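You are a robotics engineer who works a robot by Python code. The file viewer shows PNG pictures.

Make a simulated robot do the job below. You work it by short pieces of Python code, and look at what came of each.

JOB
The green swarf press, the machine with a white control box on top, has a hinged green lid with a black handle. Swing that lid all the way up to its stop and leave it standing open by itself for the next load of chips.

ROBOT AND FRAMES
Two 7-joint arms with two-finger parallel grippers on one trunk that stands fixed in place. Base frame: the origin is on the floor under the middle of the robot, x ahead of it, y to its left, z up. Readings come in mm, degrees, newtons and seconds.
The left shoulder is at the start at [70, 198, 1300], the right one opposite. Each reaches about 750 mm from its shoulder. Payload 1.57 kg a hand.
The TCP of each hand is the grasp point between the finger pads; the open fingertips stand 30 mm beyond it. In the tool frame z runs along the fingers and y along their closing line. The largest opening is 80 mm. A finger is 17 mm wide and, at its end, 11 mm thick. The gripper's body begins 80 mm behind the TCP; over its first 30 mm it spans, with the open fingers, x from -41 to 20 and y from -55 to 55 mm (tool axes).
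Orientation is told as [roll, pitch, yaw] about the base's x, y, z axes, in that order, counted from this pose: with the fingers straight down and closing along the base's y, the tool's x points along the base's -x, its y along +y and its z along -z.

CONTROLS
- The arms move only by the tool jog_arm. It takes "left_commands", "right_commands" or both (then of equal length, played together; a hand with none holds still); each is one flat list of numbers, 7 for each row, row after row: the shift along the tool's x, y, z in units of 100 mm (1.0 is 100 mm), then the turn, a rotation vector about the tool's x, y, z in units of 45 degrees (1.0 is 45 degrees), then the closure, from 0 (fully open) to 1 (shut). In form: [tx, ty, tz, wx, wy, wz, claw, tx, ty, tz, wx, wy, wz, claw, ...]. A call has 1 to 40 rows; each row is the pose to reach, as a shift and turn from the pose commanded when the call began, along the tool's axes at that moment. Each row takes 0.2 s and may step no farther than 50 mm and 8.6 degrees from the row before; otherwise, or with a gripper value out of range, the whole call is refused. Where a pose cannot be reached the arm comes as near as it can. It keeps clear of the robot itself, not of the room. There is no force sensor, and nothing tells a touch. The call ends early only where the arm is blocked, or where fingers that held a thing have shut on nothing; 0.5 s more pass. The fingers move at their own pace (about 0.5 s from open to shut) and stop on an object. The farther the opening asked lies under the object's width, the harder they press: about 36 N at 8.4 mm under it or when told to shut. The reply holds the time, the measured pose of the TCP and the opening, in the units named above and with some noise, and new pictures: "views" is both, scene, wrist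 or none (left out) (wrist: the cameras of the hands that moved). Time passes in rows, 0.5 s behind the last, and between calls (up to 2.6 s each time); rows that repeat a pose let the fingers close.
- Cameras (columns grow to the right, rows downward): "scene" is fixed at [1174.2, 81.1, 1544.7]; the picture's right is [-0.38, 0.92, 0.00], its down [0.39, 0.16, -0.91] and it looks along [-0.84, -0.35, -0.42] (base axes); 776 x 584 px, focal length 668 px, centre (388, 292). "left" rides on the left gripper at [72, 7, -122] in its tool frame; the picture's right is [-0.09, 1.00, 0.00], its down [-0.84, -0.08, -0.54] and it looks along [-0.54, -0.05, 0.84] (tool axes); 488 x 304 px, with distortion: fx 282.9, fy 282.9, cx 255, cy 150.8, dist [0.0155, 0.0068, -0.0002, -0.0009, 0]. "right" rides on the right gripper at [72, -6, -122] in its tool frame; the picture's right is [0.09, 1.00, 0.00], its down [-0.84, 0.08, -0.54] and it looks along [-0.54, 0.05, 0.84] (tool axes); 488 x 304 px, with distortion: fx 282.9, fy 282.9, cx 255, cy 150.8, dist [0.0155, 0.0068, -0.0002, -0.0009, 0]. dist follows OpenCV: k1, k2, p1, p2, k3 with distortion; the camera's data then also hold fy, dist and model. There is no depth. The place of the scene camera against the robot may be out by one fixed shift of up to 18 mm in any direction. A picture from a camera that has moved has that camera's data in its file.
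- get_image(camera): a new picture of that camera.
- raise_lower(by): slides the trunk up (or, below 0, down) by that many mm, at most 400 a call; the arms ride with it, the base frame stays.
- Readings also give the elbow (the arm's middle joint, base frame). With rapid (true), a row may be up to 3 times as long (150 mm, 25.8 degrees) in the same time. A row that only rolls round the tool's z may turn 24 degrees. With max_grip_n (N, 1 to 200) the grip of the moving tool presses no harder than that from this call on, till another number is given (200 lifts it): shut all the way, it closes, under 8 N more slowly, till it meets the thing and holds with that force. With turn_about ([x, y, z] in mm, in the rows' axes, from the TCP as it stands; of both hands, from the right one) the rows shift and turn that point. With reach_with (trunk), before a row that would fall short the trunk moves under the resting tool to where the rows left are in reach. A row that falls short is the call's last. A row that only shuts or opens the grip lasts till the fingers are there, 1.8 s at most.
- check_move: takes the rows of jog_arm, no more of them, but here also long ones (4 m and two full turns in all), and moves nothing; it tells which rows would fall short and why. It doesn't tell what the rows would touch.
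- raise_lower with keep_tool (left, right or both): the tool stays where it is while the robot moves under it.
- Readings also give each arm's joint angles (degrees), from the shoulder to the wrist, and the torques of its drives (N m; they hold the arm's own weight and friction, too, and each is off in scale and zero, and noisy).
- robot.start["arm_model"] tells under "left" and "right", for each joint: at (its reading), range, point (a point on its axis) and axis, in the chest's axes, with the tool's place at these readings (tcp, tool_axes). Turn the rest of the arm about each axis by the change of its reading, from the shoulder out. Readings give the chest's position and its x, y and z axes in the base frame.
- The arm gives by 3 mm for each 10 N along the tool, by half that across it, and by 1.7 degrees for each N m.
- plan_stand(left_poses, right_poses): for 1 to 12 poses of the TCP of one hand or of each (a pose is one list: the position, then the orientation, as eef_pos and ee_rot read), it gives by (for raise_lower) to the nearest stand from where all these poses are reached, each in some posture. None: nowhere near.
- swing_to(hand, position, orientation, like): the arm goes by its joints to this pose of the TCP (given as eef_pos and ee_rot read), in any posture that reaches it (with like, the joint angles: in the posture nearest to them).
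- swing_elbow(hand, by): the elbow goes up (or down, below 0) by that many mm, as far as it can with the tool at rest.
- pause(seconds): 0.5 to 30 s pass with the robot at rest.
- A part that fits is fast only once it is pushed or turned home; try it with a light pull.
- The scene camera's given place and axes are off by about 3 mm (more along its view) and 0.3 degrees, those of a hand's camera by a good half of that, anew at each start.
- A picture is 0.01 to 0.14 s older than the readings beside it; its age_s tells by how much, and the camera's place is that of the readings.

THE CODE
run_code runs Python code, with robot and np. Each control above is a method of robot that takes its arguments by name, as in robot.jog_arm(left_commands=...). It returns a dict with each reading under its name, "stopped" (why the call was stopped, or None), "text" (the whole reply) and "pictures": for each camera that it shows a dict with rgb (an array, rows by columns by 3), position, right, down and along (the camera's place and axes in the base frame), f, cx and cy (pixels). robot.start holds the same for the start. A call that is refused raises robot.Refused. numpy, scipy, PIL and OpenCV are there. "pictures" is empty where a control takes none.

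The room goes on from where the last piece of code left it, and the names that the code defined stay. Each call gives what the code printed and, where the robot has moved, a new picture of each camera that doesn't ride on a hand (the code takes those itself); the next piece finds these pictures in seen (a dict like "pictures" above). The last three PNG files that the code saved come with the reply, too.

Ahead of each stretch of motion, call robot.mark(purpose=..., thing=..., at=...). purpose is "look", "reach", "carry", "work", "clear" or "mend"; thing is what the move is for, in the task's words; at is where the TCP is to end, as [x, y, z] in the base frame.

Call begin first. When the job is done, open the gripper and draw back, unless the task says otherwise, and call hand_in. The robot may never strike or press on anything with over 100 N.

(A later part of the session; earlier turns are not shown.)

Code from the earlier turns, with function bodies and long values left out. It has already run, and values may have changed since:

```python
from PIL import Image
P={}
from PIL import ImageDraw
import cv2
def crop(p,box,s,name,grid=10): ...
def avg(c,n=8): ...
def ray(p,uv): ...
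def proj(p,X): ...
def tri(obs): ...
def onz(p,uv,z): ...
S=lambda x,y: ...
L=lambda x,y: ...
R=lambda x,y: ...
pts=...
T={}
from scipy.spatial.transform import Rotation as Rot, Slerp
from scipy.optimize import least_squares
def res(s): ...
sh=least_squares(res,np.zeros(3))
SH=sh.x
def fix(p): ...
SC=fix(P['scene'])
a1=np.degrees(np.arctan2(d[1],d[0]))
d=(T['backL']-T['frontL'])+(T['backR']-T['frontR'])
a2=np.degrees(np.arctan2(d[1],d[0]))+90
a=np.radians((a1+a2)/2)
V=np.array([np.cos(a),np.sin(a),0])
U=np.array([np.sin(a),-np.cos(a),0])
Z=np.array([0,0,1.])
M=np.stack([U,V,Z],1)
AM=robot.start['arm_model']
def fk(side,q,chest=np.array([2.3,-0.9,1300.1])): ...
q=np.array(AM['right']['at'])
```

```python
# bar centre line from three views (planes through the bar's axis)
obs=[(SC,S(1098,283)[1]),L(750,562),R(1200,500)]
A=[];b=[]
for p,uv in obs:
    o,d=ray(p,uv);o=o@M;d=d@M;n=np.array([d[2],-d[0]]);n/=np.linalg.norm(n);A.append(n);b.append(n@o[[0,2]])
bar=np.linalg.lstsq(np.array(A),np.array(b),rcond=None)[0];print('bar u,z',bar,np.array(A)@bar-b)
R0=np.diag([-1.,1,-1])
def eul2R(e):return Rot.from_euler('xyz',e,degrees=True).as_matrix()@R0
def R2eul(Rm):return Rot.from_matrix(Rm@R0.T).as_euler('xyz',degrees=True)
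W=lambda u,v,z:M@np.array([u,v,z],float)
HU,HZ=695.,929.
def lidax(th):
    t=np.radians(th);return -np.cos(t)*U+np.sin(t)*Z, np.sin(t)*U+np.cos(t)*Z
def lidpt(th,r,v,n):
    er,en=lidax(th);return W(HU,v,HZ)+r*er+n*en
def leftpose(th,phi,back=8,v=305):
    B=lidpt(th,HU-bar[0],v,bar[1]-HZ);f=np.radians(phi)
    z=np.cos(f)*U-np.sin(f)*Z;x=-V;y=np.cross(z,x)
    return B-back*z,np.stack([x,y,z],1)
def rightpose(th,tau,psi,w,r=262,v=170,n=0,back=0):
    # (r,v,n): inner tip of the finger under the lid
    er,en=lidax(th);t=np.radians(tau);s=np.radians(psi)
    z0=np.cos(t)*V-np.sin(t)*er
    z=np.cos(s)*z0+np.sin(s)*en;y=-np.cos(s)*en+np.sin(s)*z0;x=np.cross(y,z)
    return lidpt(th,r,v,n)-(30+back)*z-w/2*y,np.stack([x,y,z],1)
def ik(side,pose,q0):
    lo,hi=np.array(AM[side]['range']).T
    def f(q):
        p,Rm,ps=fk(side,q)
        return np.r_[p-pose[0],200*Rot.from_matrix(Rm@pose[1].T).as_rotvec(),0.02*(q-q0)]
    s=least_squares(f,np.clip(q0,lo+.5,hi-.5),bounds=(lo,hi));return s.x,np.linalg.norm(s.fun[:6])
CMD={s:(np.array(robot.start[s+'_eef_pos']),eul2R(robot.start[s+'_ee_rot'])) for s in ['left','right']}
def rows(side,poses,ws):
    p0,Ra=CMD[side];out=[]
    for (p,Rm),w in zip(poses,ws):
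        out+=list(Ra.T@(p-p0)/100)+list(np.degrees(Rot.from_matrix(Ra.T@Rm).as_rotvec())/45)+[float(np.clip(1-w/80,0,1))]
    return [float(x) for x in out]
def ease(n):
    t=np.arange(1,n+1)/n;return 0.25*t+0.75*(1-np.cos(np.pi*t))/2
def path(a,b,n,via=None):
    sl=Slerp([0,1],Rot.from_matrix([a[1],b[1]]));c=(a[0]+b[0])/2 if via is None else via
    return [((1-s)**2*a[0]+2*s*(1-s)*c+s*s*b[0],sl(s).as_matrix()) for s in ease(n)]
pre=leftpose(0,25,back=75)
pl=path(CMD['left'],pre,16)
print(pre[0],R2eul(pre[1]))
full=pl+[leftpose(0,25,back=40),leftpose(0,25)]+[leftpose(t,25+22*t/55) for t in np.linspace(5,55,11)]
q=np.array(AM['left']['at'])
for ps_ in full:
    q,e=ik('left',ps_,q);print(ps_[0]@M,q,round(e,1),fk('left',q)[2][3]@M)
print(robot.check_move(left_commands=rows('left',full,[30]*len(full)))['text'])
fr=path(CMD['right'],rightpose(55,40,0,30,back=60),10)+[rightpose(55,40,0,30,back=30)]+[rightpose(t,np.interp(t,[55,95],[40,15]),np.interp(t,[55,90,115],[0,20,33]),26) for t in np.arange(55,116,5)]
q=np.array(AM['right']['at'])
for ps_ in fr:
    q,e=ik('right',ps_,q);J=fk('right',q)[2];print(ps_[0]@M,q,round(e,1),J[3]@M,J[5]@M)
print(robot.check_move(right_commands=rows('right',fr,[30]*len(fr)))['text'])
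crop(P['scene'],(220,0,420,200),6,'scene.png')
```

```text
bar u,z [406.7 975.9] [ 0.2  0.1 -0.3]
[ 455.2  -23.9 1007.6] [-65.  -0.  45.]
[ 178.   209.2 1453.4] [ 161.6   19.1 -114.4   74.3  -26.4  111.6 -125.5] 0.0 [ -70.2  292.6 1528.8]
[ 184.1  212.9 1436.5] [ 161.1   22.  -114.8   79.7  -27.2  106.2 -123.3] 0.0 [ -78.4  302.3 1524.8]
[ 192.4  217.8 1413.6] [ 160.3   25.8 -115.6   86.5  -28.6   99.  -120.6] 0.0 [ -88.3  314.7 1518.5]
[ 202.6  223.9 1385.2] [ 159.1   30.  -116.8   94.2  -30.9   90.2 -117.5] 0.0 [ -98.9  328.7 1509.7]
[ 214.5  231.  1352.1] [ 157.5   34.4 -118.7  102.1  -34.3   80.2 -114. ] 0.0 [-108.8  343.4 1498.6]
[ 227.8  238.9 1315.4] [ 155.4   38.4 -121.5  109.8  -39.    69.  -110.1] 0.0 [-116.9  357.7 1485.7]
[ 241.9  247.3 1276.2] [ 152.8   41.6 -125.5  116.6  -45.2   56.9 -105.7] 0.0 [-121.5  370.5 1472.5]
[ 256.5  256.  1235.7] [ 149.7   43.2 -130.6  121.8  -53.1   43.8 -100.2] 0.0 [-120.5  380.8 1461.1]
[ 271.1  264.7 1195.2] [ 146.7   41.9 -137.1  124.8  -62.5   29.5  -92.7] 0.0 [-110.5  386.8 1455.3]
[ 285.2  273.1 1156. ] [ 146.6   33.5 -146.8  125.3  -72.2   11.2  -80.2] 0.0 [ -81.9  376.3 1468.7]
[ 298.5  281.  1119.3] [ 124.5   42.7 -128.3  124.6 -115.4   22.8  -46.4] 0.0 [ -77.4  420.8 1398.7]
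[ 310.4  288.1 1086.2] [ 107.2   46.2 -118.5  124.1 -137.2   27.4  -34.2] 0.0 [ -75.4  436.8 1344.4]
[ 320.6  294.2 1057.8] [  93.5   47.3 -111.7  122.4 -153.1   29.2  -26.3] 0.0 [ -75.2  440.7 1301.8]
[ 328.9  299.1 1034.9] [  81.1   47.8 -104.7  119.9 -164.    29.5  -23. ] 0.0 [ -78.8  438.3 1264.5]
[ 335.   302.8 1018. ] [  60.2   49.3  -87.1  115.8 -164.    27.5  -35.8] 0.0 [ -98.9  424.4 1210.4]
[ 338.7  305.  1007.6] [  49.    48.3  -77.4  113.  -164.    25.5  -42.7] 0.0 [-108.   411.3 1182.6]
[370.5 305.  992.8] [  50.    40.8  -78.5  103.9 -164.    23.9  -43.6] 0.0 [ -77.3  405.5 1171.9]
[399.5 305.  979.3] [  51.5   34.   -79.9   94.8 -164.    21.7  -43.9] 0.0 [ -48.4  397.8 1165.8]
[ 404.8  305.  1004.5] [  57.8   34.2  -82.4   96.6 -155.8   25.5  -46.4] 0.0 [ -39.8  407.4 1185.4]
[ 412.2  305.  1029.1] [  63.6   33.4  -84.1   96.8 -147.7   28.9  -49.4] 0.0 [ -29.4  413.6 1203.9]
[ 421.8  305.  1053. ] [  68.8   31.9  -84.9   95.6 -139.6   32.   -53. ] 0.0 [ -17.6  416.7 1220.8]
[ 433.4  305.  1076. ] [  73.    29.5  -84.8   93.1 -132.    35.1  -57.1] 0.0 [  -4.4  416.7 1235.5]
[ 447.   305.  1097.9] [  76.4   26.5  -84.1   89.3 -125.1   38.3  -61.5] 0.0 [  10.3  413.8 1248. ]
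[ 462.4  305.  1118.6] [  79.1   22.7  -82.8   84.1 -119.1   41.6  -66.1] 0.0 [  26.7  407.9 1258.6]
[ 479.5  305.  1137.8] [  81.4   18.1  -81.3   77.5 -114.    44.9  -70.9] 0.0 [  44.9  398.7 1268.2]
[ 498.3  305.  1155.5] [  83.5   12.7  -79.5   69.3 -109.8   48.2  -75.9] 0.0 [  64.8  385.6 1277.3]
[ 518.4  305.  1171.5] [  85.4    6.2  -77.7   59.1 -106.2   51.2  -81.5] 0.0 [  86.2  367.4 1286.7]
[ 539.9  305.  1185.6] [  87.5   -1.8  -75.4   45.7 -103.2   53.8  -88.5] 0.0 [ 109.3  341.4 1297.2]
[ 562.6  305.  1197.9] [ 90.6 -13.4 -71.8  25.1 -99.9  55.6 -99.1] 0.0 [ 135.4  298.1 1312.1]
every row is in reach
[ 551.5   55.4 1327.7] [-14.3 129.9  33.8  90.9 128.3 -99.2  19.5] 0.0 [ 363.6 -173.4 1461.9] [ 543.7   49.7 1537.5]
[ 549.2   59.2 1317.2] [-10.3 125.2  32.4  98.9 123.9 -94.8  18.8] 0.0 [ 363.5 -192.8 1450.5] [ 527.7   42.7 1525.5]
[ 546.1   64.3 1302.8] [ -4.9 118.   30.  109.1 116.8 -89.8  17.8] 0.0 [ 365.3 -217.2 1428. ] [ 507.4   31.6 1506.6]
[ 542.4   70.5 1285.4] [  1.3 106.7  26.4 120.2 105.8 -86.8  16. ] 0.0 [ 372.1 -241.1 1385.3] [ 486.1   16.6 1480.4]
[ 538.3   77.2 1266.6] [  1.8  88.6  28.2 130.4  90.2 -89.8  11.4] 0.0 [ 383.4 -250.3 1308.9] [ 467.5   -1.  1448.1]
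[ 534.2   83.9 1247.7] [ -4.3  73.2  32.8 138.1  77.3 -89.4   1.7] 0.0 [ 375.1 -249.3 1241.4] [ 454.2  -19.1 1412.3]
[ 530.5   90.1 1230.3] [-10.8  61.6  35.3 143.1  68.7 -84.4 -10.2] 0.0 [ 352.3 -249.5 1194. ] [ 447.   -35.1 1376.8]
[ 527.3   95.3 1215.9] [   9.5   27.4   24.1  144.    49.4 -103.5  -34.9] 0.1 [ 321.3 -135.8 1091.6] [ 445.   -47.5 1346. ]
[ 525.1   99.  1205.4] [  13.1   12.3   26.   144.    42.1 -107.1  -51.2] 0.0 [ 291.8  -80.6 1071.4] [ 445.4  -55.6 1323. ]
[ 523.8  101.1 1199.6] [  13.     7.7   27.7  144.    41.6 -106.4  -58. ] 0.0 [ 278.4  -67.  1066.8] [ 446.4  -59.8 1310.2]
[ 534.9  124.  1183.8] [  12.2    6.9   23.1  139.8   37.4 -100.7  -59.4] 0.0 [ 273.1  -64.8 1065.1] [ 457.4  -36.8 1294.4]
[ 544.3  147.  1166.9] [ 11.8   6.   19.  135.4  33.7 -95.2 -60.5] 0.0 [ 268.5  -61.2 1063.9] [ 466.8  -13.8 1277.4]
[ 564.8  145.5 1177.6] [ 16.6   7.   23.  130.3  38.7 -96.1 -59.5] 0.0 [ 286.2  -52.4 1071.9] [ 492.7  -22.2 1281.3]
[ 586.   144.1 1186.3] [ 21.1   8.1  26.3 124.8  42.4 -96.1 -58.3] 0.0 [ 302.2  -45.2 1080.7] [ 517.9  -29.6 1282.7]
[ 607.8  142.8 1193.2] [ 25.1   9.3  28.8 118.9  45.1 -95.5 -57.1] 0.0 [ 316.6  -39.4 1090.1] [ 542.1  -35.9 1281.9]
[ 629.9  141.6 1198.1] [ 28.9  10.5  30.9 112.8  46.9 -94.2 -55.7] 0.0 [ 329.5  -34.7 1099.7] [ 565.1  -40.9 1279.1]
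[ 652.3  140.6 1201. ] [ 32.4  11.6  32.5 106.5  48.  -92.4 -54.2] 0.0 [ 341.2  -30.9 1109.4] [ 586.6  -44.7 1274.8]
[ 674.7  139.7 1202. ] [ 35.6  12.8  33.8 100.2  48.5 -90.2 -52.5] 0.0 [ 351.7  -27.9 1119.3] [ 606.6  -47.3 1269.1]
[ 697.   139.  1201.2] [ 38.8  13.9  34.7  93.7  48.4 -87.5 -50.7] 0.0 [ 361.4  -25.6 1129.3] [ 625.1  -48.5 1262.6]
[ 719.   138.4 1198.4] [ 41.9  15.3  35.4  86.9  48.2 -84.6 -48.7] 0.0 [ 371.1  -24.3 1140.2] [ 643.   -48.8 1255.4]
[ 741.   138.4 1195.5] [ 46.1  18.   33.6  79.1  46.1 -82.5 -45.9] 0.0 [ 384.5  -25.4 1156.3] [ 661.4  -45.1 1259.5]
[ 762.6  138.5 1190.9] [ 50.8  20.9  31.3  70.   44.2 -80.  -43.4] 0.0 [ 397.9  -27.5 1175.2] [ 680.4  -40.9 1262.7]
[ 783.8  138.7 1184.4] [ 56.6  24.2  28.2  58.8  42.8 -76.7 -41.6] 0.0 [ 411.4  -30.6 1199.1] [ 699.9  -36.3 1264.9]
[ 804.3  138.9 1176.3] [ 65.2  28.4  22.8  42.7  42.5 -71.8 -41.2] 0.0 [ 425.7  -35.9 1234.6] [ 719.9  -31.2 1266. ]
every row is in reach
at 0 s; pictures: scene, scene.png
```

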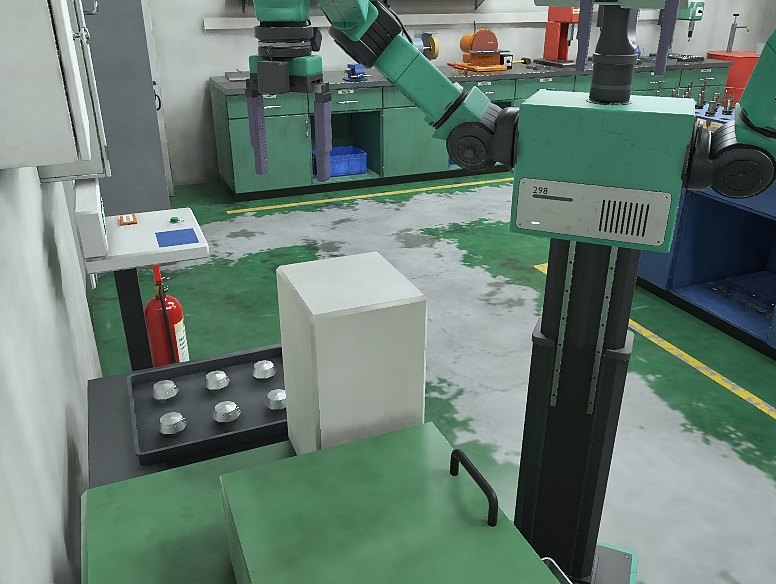

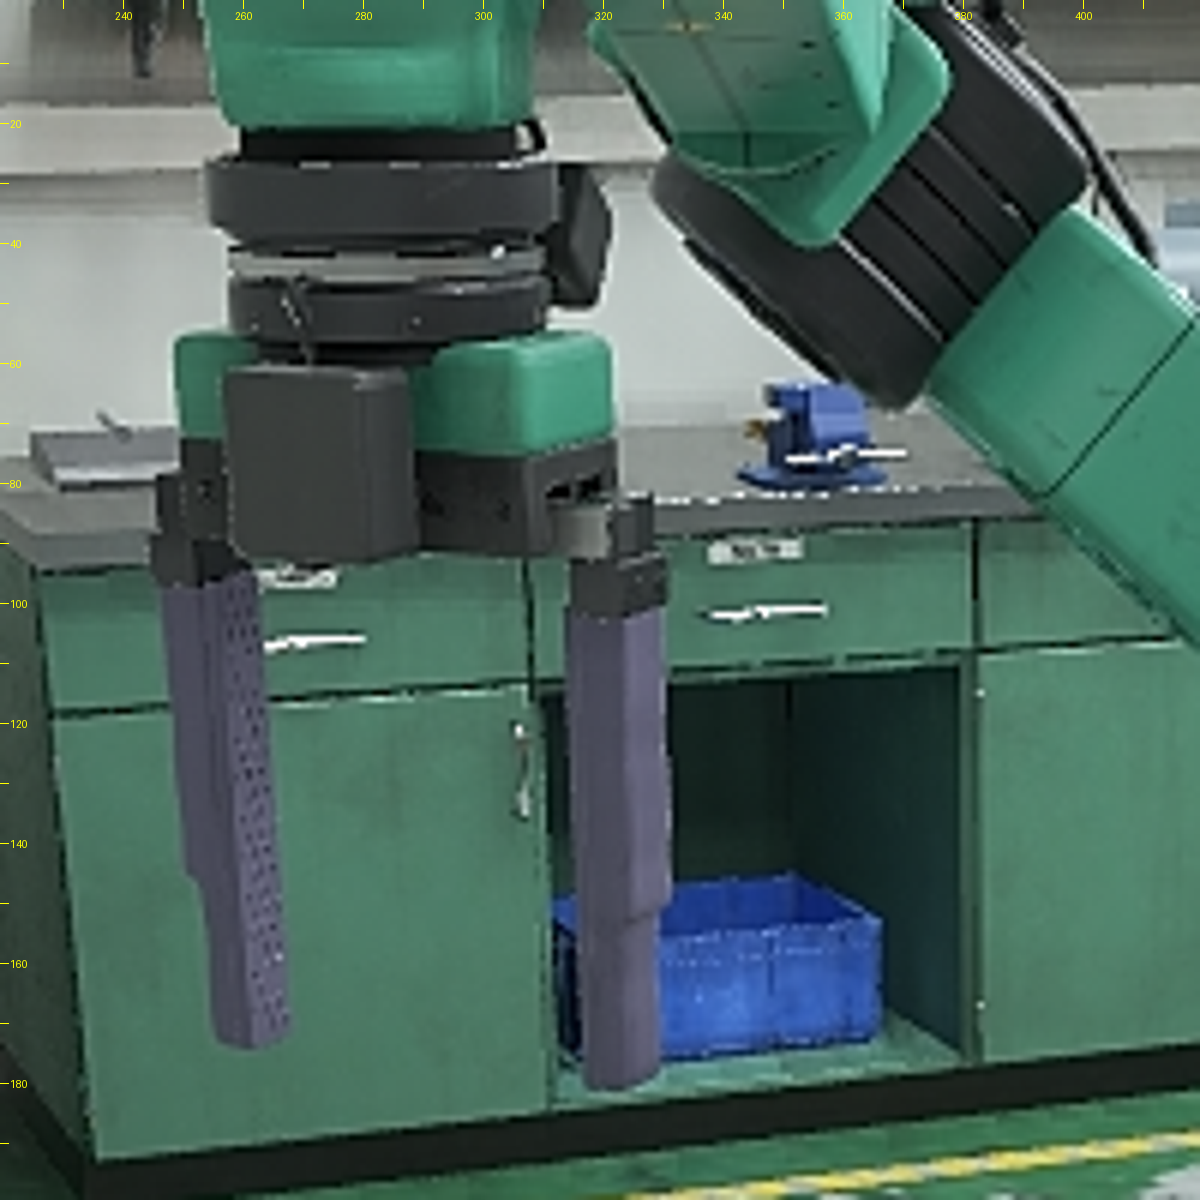

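```python
VG=300
pre=leftpose(0,35,back=70,v=VG)
pl=path(CMD['left'],pre,16,via=W(230,275,1130))
full=pl+[leftpose(0,35,back=40,v=VG),leftpose(0,35,v=VG)]+[leftpose(t,35+9*t/54,v=VG) for t in np.linspace(5,54,11)]
q=np.array(AM['left']['at'])
for ps_ in full:q,e=ik('left',ps_,q)
J=fk('left',q)[2];print(q,np.linalg.norm(J[5]-J[1]))
ck=robot.check_move(left_commands=rows('left',full,[30]*len(full)))['text'];print(ck)
def go(left=None,right=None,**kw):
    a={}
    if left:a['left_commands']=rows('left',*left)
    if right:a['right_commands']=rows('right',*right)
    r=robot.jog_arm(**a,**kw)
    for s,x in (('left',left),('right',right)):
        if x:
            CMD[s]=x[0][-1] if not r['stopped'] else (np.array(r[s+'_eef_pos']),eul2R(r[s+'_ee_rot']))
            print(s,'aim',x[0][-1][0]@M,'at',np.array(r[s+'_eef_pos'])@M,'rot err',np.degrees(Rot.from_matrix(eul2R(r[s+'_ee_rot'])@x[0][-1][1].T).as_rotvec())@M,'elbow',np.array(r[s+'_elbow'])@M)
    print(r['text']);return r
if 'every row' in ck:
    robot.mark(purpose='reach',thing='black handle of the lid',at=[float(x) for x in leftpose(0,35,v=VG)[0]])
    r1=go(left=(pl,np.linspace(77,34,16)))
    L1=avg('left',3);crop(L1,(0,0,488,304),3,'left.png',grid=20)
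    print(proj(L1,[W(bar[0],v,bar[1]) for v in (270,300,345)]+[T['footA'],T['footB']]))
```

```text
[  98.7   -6.9 -100.9   37.2  -73.3   43.9  -92.7] 511.53103530858886
every row is in reach
left aim [ 349.4  300.  1016. ] at [ 348.7  299.7 1017.3] rot err [-0.  -0.2 -0.3] elbow [ -43.8  435.4 1269.5]
time_s: 4.3
left_eef_pos: [458.5, -34.7, 1017.3]
left_ee_rot: [-55.2, 0.0, 44.7]
left_width: 34.0
left_joint angles: [84.4, 40.0, -107.2, 112.5, -153.4, 31.8, -25.5]
left_joint torques: [8.92, 0.52, 5.91, 1.03, 0.11, -0.24, 0.0]
left_elbow: [277.0, 338.8, 1269.5]
right_eef_pos: [428.7, -353.0, 1333.5]
right_ee_rot: [0.1, 0.1, -0.1]
right_width: 80.2
right_joint angles: [-15.7, 132.2, 34.5, 86.9, 130.7, -102.4, 20.4]
right_joint torques: [7.91, 6.4, 4.56, -3.08, -0.74, 0.0, -0.02]
right_elbow: [141.2, -374.8, 1463.9]
left joints allow a turn about the tool's z of: [170.0, -300.0]
trunk travel left (down, up): [-874.0, 66.0]
chest position: [2.7, -2.0, 1300.0]
chest axes: [[1.0, 0.0, -0.0025], [0.0, 1.0, 0.0007], [0.0025, -0.0007, 1.0]]
[[251.2  46.2]
 [255.5  90.2]
 [260.7 144.2]
 [301.4  14.9]
 [301.4 138. ]]
at 4 s; pictures: scene, left.png
```

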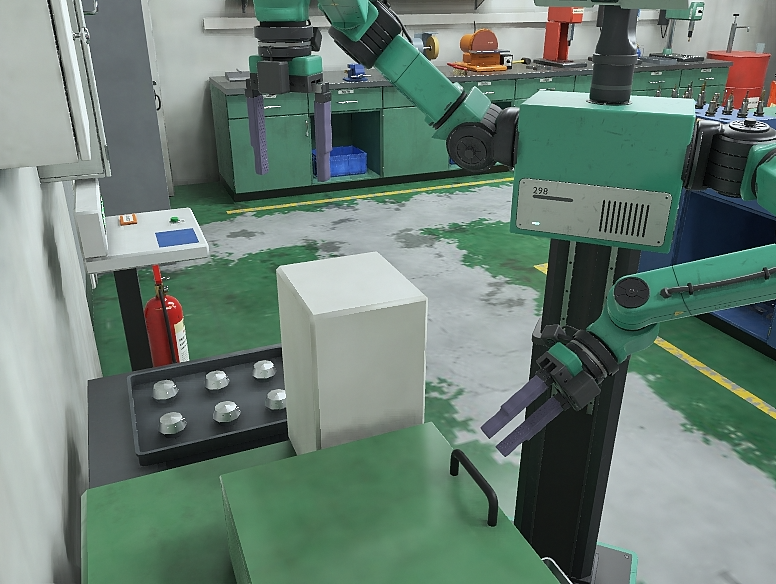

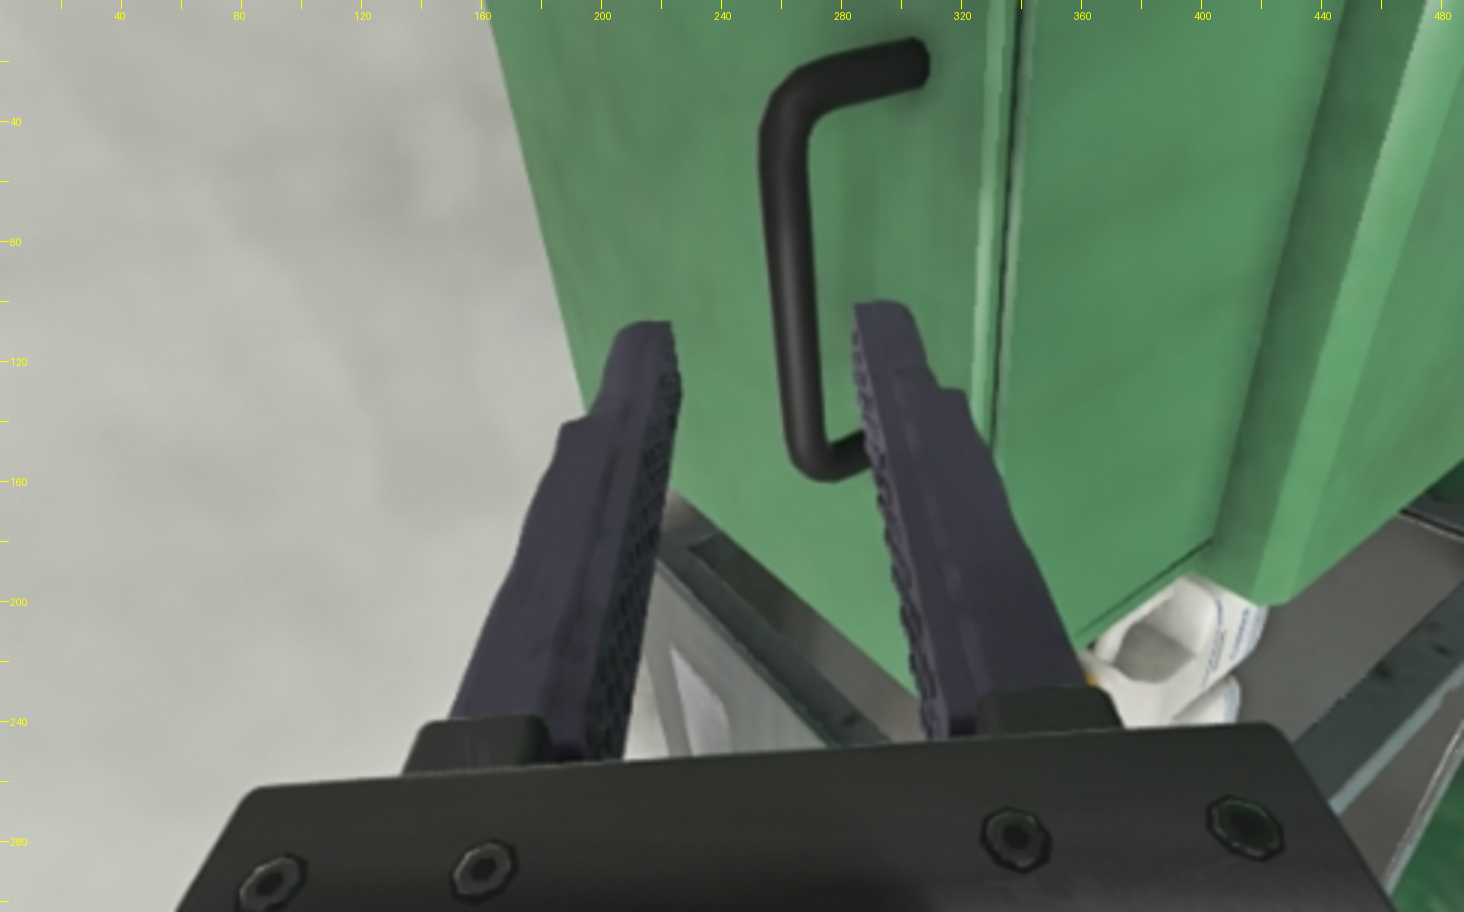

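```python
def meas(r,s):return np.array(r[s+'_eef_pos']),eul2R(r[s+'_ee_rot'])
p,Rm=meas(r1,'left')
print('tips pred',proj(L1,[p+Rm@np.array([x,y,30]) for x in (8.5,-8.5) for y in (-17,17)]), 'seen',np.array([[670,322],[854,305]])/3-.5)
S1=avg('scene',4)
print('scene tips pred',proj(fix(S1),[p+Rm@np.array([x,y,30]) for x in (8.5,-8.5) for y in (-17,17)]))
p2,R2=meas(r1,'right')
print('scene right tips pred',proj(fix(S1),[p2+R2@np.array([0,y,30]) for y in (-45.5,45.5)]),'seen',220+251/6-.5,1040/6-.5,220+623/6-.5,1082/6-.5)
L1p=lambda x,y:(L1,np.array([x/3-.5,y/3-.5]))
def line_uz(obs,w=None):
    A=[];b=[]
    for p,uv in obs:
        o,d=ray(p,uv);o=o@M;d=d@M;n=np.array([d[2],-d[0]]);n/=np.linalg.norm(n);A.append(n);b.append(n@o[[0,2]])
    A=np.array(A);b=np.array(b);w=np.ones(len(b)) if w is None else np.array(w,float)
    x=np.linalg.lstsq(A*w[:,None],b*w,rcond=None)[0];return x,A@x-b,A
print(line_uz([(SC,S(1098,283)[1]),L(750,562),R(1200,500),L1p(784,150),L1p(792,270),L1p(804,430)]))
print('front edge top',line_uz([(SC,S(928,86)[1]),(SC,S(1440,733)[1]),R(1414,782),R(1000,5),L1p(989,5),L1p(973,380)]))
o,d=ray(*L1p(1008,200));o=o@M;d=d@M;print('front edge bottom',o+d*(382-o[0])/d[0])
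o,d=ray(*L1p(980,200));o=o@M;d=d@M;print('front edge top',o+d*(382-o[0])/d[0])
print('back edge',line_uz([(SC,S(79,303)[1]),R(108,640),R(652,1212),L(690,1084),L1p(487,5),L1p(585,410)]))
print('footA',tri([(SC,S(1016,295)[1]),L(668,447),R(1075,348),L1p(914,62)])[0]@M)
crop(S1,(430,330,630,540),6,'scene.png')
```

```text
tips pred [[223.2 104.2]
 [282.6  99.1]
 [227.5 130.2]
 [283.7 125.6]] seen [[222.8 106.8]
 [284.2 101.2]]
scene tips pred [[485.6 432.4]
 [497.5 446.8]
 [492.5 440.3]
 [504.5 454.7]]
scene right tips pred [[259.  169.3]
 [321.2 176.4]] seen 261.3333333333333 172.83333333333334 323.3333333333333 179.83333333333334
(array([405.5, 970.8]), array([-1.5,  3.3, -0.1, -1.3, -0.9, -0.6]), array([[-0.8,  0.5],
       [-0.9, -0.4],
       [-1. ,  0.2],
       [-0.6, -0.8],
       [-0.6, -0.8],
       [-0.6, -0.8]]))
front edge top (array([382.5, 931. ]), array([ 0.3,  0.2, -0.4, -0.2,  0.2,  0. ]), array([[-0.8,  0.5],
       [-0.8,  0.5],
       [-1. ,  0.2],
       [-1. ,  0.2],
       [-0.7, -0.7],
       [-0.7, -0.7]]))
front edge bottom [382.  291.5 922.2]
front edge top [382.  289.2 931.8]
back edge (array([696.1, 931.4]), array([-0.4, -0.2,  0.5,  0.3, -0.4,  0.1]), array([[-1. ,  0.1],
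       [-0.9, -0.3],
       [-0.9, -0.3],
       [-0.7, -0.7],
       [-0.3, -0.9],
       [-0.3, -0.9]]))
footA [406.5 259.1 931.1]
at 4 s; pictures: scene.png
```

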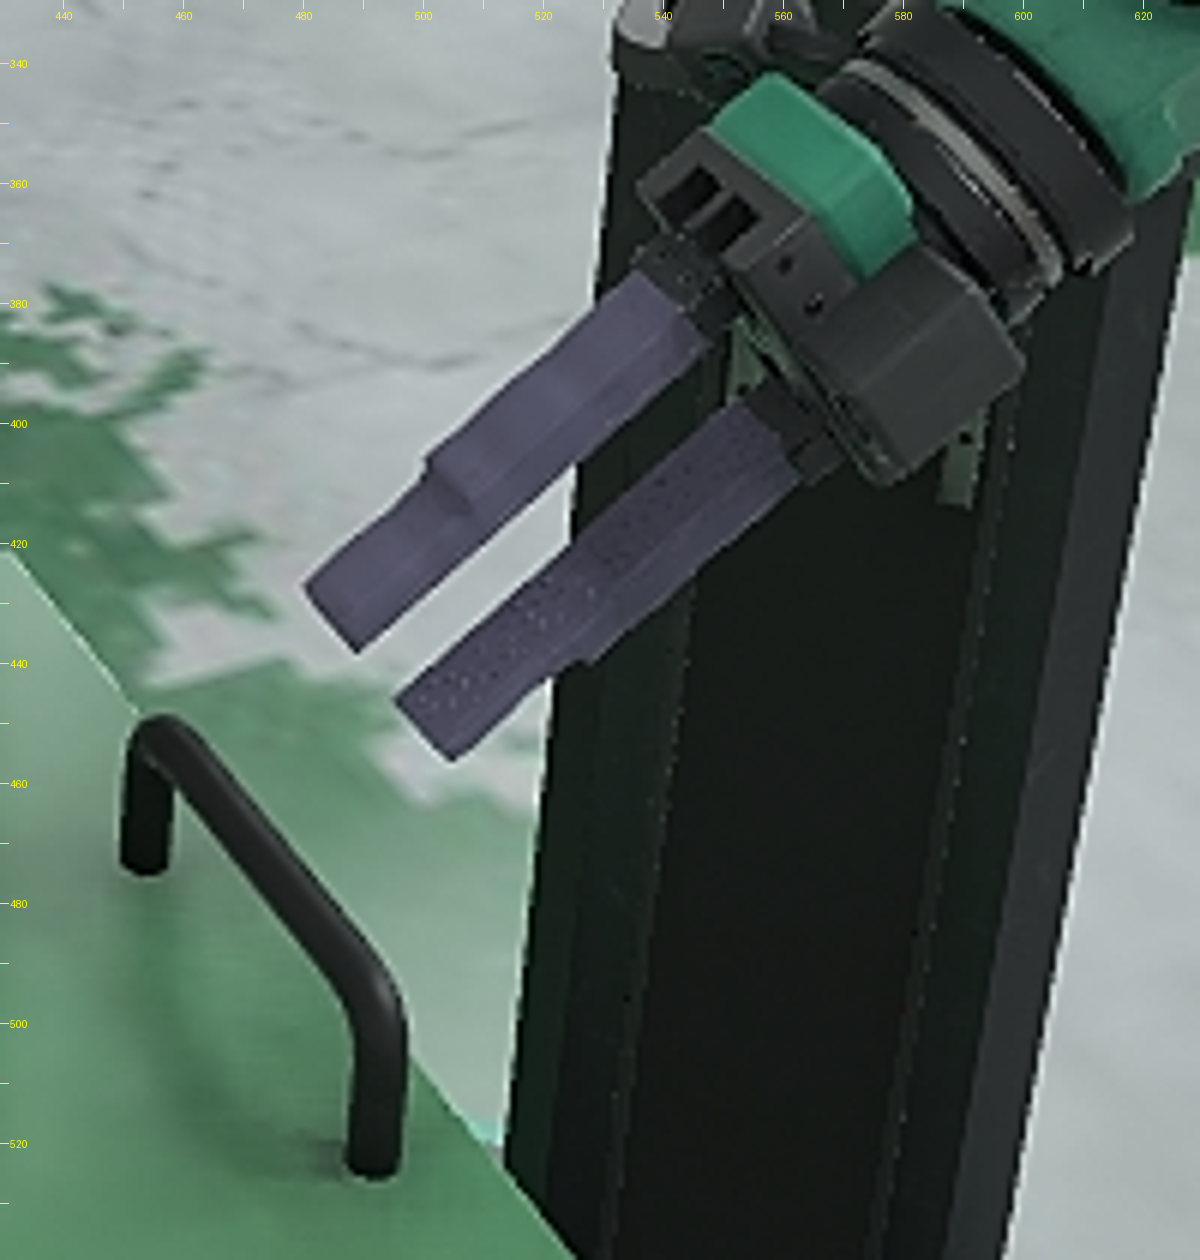

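```python
bar=np.array([406.3,969.7]);HU,HZ=695.,926.
g=leftpose(0,30,back=5,v=VG)
pl=path(CMD['left'],g,5,via=leftpose(0,32,back=45,v=VG)[0])
robot.mark(purpose='reach',thing='black handle of the lid',at=[float(x) for x in g[0]])
r2=go(left=(pl+[g],[34,34,31,28,28,0]),max_grip_n=20)
L2=avg('left',3);crop(L2,(0,0,488,304),3,'left.png',grid=20)
S2=avg('scene',3);crop(S2,(400,380,620,560),5,'scene.png')
```

```text
left aim [402.  300.  972.2] at [402.1 299.3 972. ] rot err [-0.1  0.1 -0.1] elbow [ -17.1  411.4 1206.8]
time_s: 6.6
left_eef_pos: [496.0, -72.8, 972.0]
left_ee_rot: [-59.9, 0.1, 44.9]
left_width: 12.0
left_joint angles: [67.1, 31.1, -96.2, 95.7, -164.1, 25.9, -28.6]
left_joint torques: [12.05, 0.09, 8.13, 1.53, -0.15, -0.7, 0.05]
left_elbow: [278.9, 302.9, 1206.8]
right_eef_pos: [428.5, -353.0, 1333.6]
right_ee_rot: [0.1, 0.1, -0.1]
right_width: 80.2
right_joint angles: [-15.7, 132.2, 34.5, 86.8, 130.7, -102.5, 20.3]
right_joint torques: [8.06, 6.53, 4.58, -3.15, -0.72, -0.02, -0.02]
right_elbow: [141.2, -374.8, 1463.9]
left joints allow a turn about the tool's z of: [140.0, -260.0]
trunk travel left (down, up): [-874.0, 66.0]
chest position: [3.5, -1.5, 1298.9]
chest axes: [[1.0, 0.0, -0.0025], [0.0, 1.0, 0.0008], [0.0025, -0.0008, 1.0]]
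at 7 s; pictures: scene, left.png, scene.png
```

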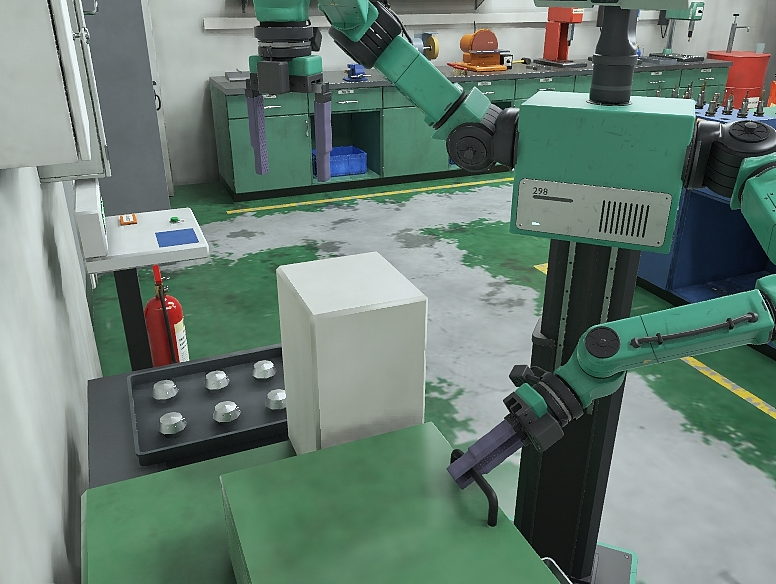

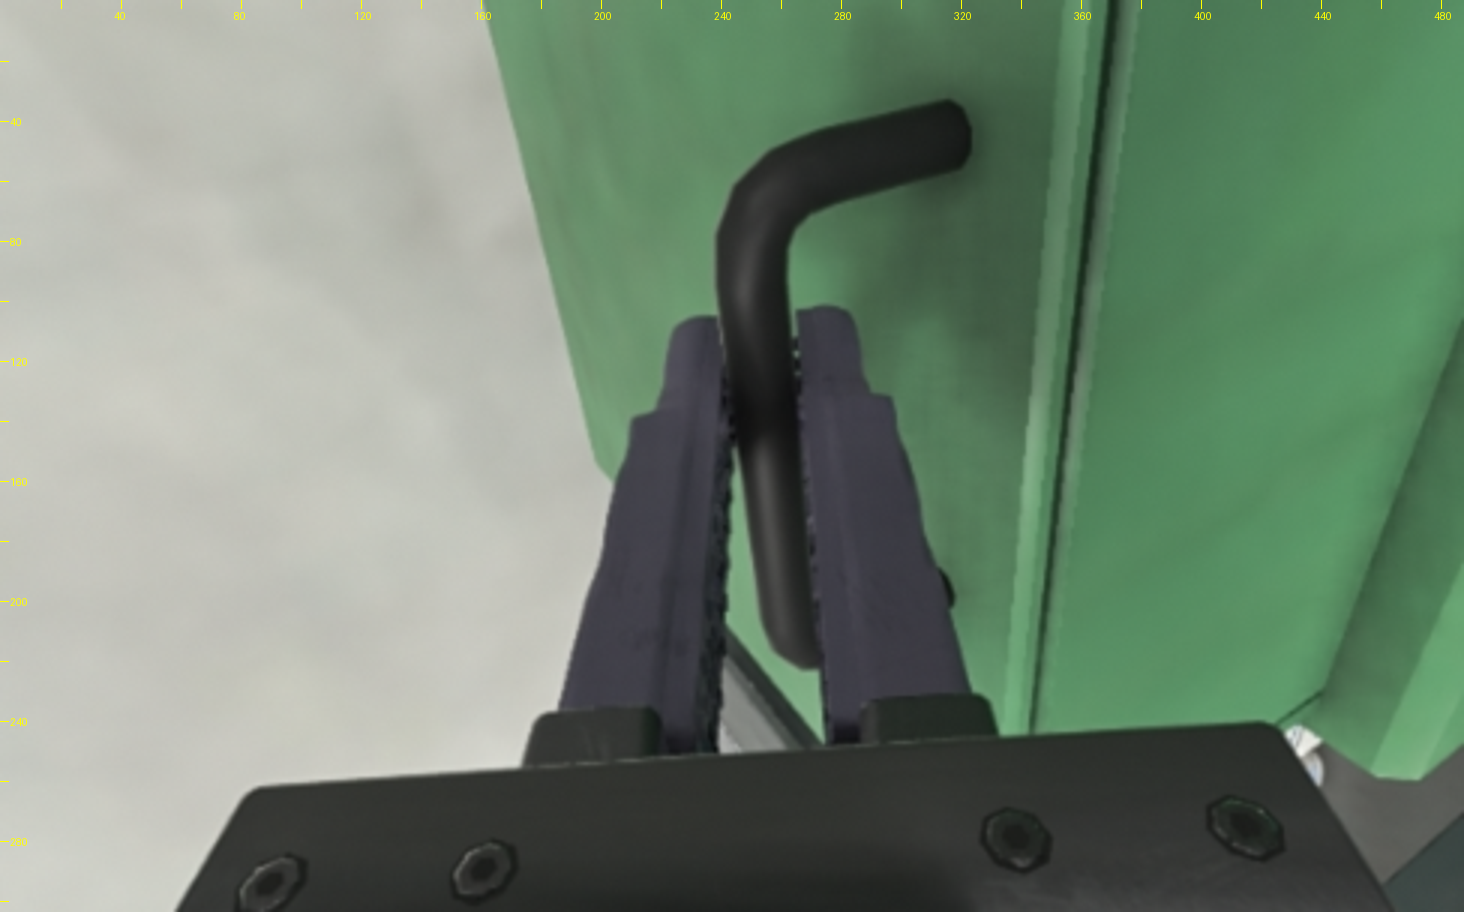

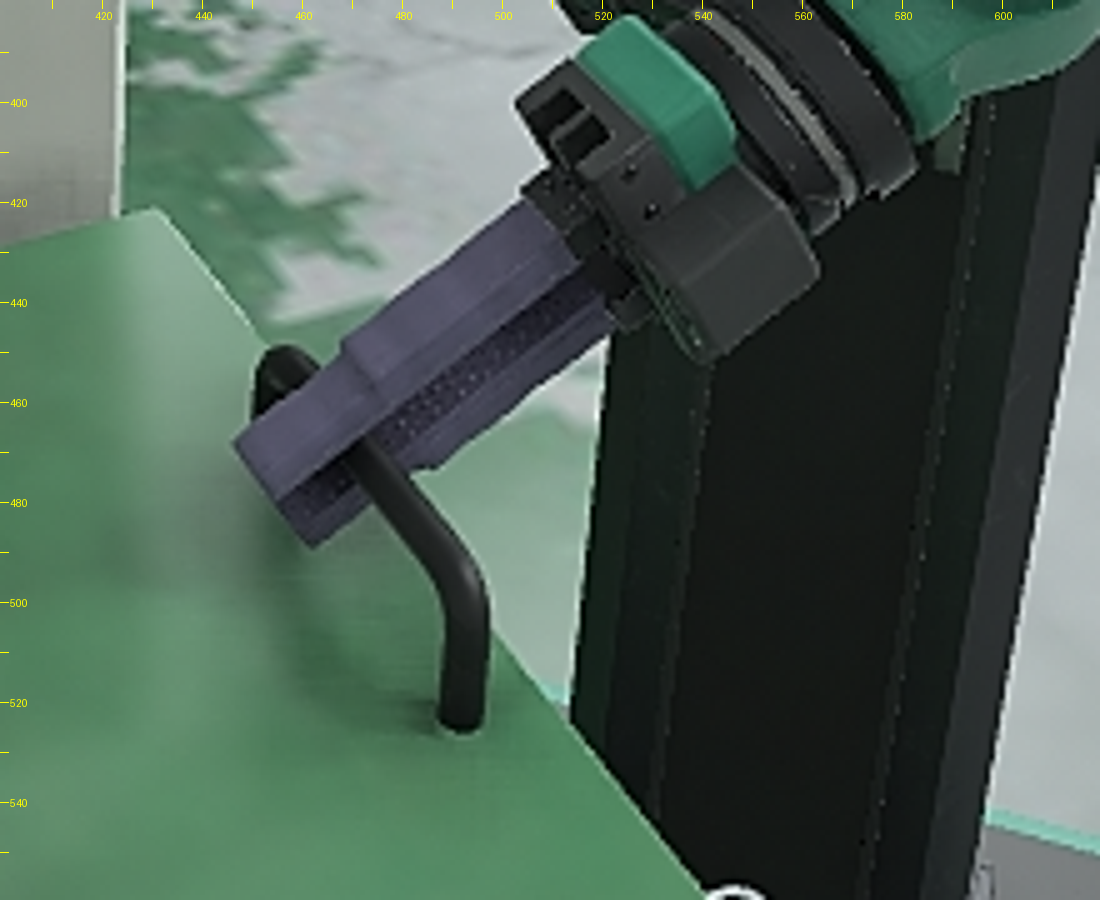

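```python
n=16
pl=[leftpose(55*s,30+16*s,back=5,v=VG) for s in ease(n)]
rpre=rightpose(55,40,-12,44,r=285,v=106,n=-20)
pr=path(CMD['right'],rpre,n)
print(rpre[0]@M,(rpre[0]-210*rpre[1][:,2])@M,'cam',(rpre[0]+rpre[1]@np.array([72,-6,-122]))@M)
wr=np.linspace(77,44,n)
print('max v of right tips',max(((p+Rm@np.array([x,sg*(w/2+11),30]))@V) for (p,Rm),w in zip(pr,wr) for x in(-9,9) for sg in(-1,1)))
ck=robot.check_move(left_commands=rows('left',pl,[0]*n),right_commands=rows('right',pr,wr))['text'];print(ck)
if 'every row' in ck:
    robot.mark(purpose='work',thing='green lid, swung up by its black handle',at=[float(x) for x in pl[-1][0]])
    r3=go(left=(pl,[0]*n),right=(pr,wr))
    L3=avg('left',3);crop(L3,(0,0,488,304),3,'left.png',grid=20)
    R3=avg('right',3);crop(R3,(0,0,488,304),3,'right.png',grid=20)
    S3=avg('scene',3);crop(S3,(170,100,570,584),3,'scene.png')
```

```text
[ 528.8   87.  1176.9] [ 488.8  -70.3 1310.2] cam [ 542.4  -49.7 1211.9]
max v of right tips 120.54491623475178
every row is in reach
left aim [ 561.7  300.  1191.2] at [ 558.2  298.3 1196.4] rot err [-0.2 -0.1 -0.1] elbow [ 125.1  313.6 1321.4]
right aim [ 528.8   87.  1176.9] at [ 526.4   87.5 1177.8] rot err [-0.  -0.1  0. ] elbow [ 312.1 -225.2 1125.5]
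time_s: 10.5
left_eef_pos: [605.6, -183.9, 1196.4]
left_ee_rot: [-44.1, 0.2, 44.9]
left_width: 12.0
left_joint angles: [95.1, -8.7, -89.8, 33.1, -83.7, 49.9, -94.2]
left_joint torques: [12.26, 0.73, 3.92, -1.36, 0.46, -1.44, -0.01]
left_elbow: [310.2, 133.2, 1321.4]
right_eef_pos: [434.0, -310.4, 1177.8]
right_ee_rot: [-35.5, -38.8, 79.4]
right_width: 42.9
right_joint angles: [-10.5, 42.6, 36.3, 137.8, 75.3, -84.8, -45.5]
right_joint torques: [4.13, 6.5, 3.91, 2.51, -0.43, 0.63, 0.01]
right_elbow: [61.4, -379.9, 1125.5]
left joints allow a turn about the tool's z of: [70.0, -260.0]
right joints allow a turn about the tool's z of: [230.0, -130.0]
trunk travel left (down, up): [-874.0, 66.0]
chest position: [-1.2, -0.2, 1298.9]
chest axes: [[1.0, 0.0, 0.0], [0.0, 1.0, 0.0001], [0.0, -0.0001, 1.0]]
at 11 s; pictures: scene, left.png, right.png, scene.png
```

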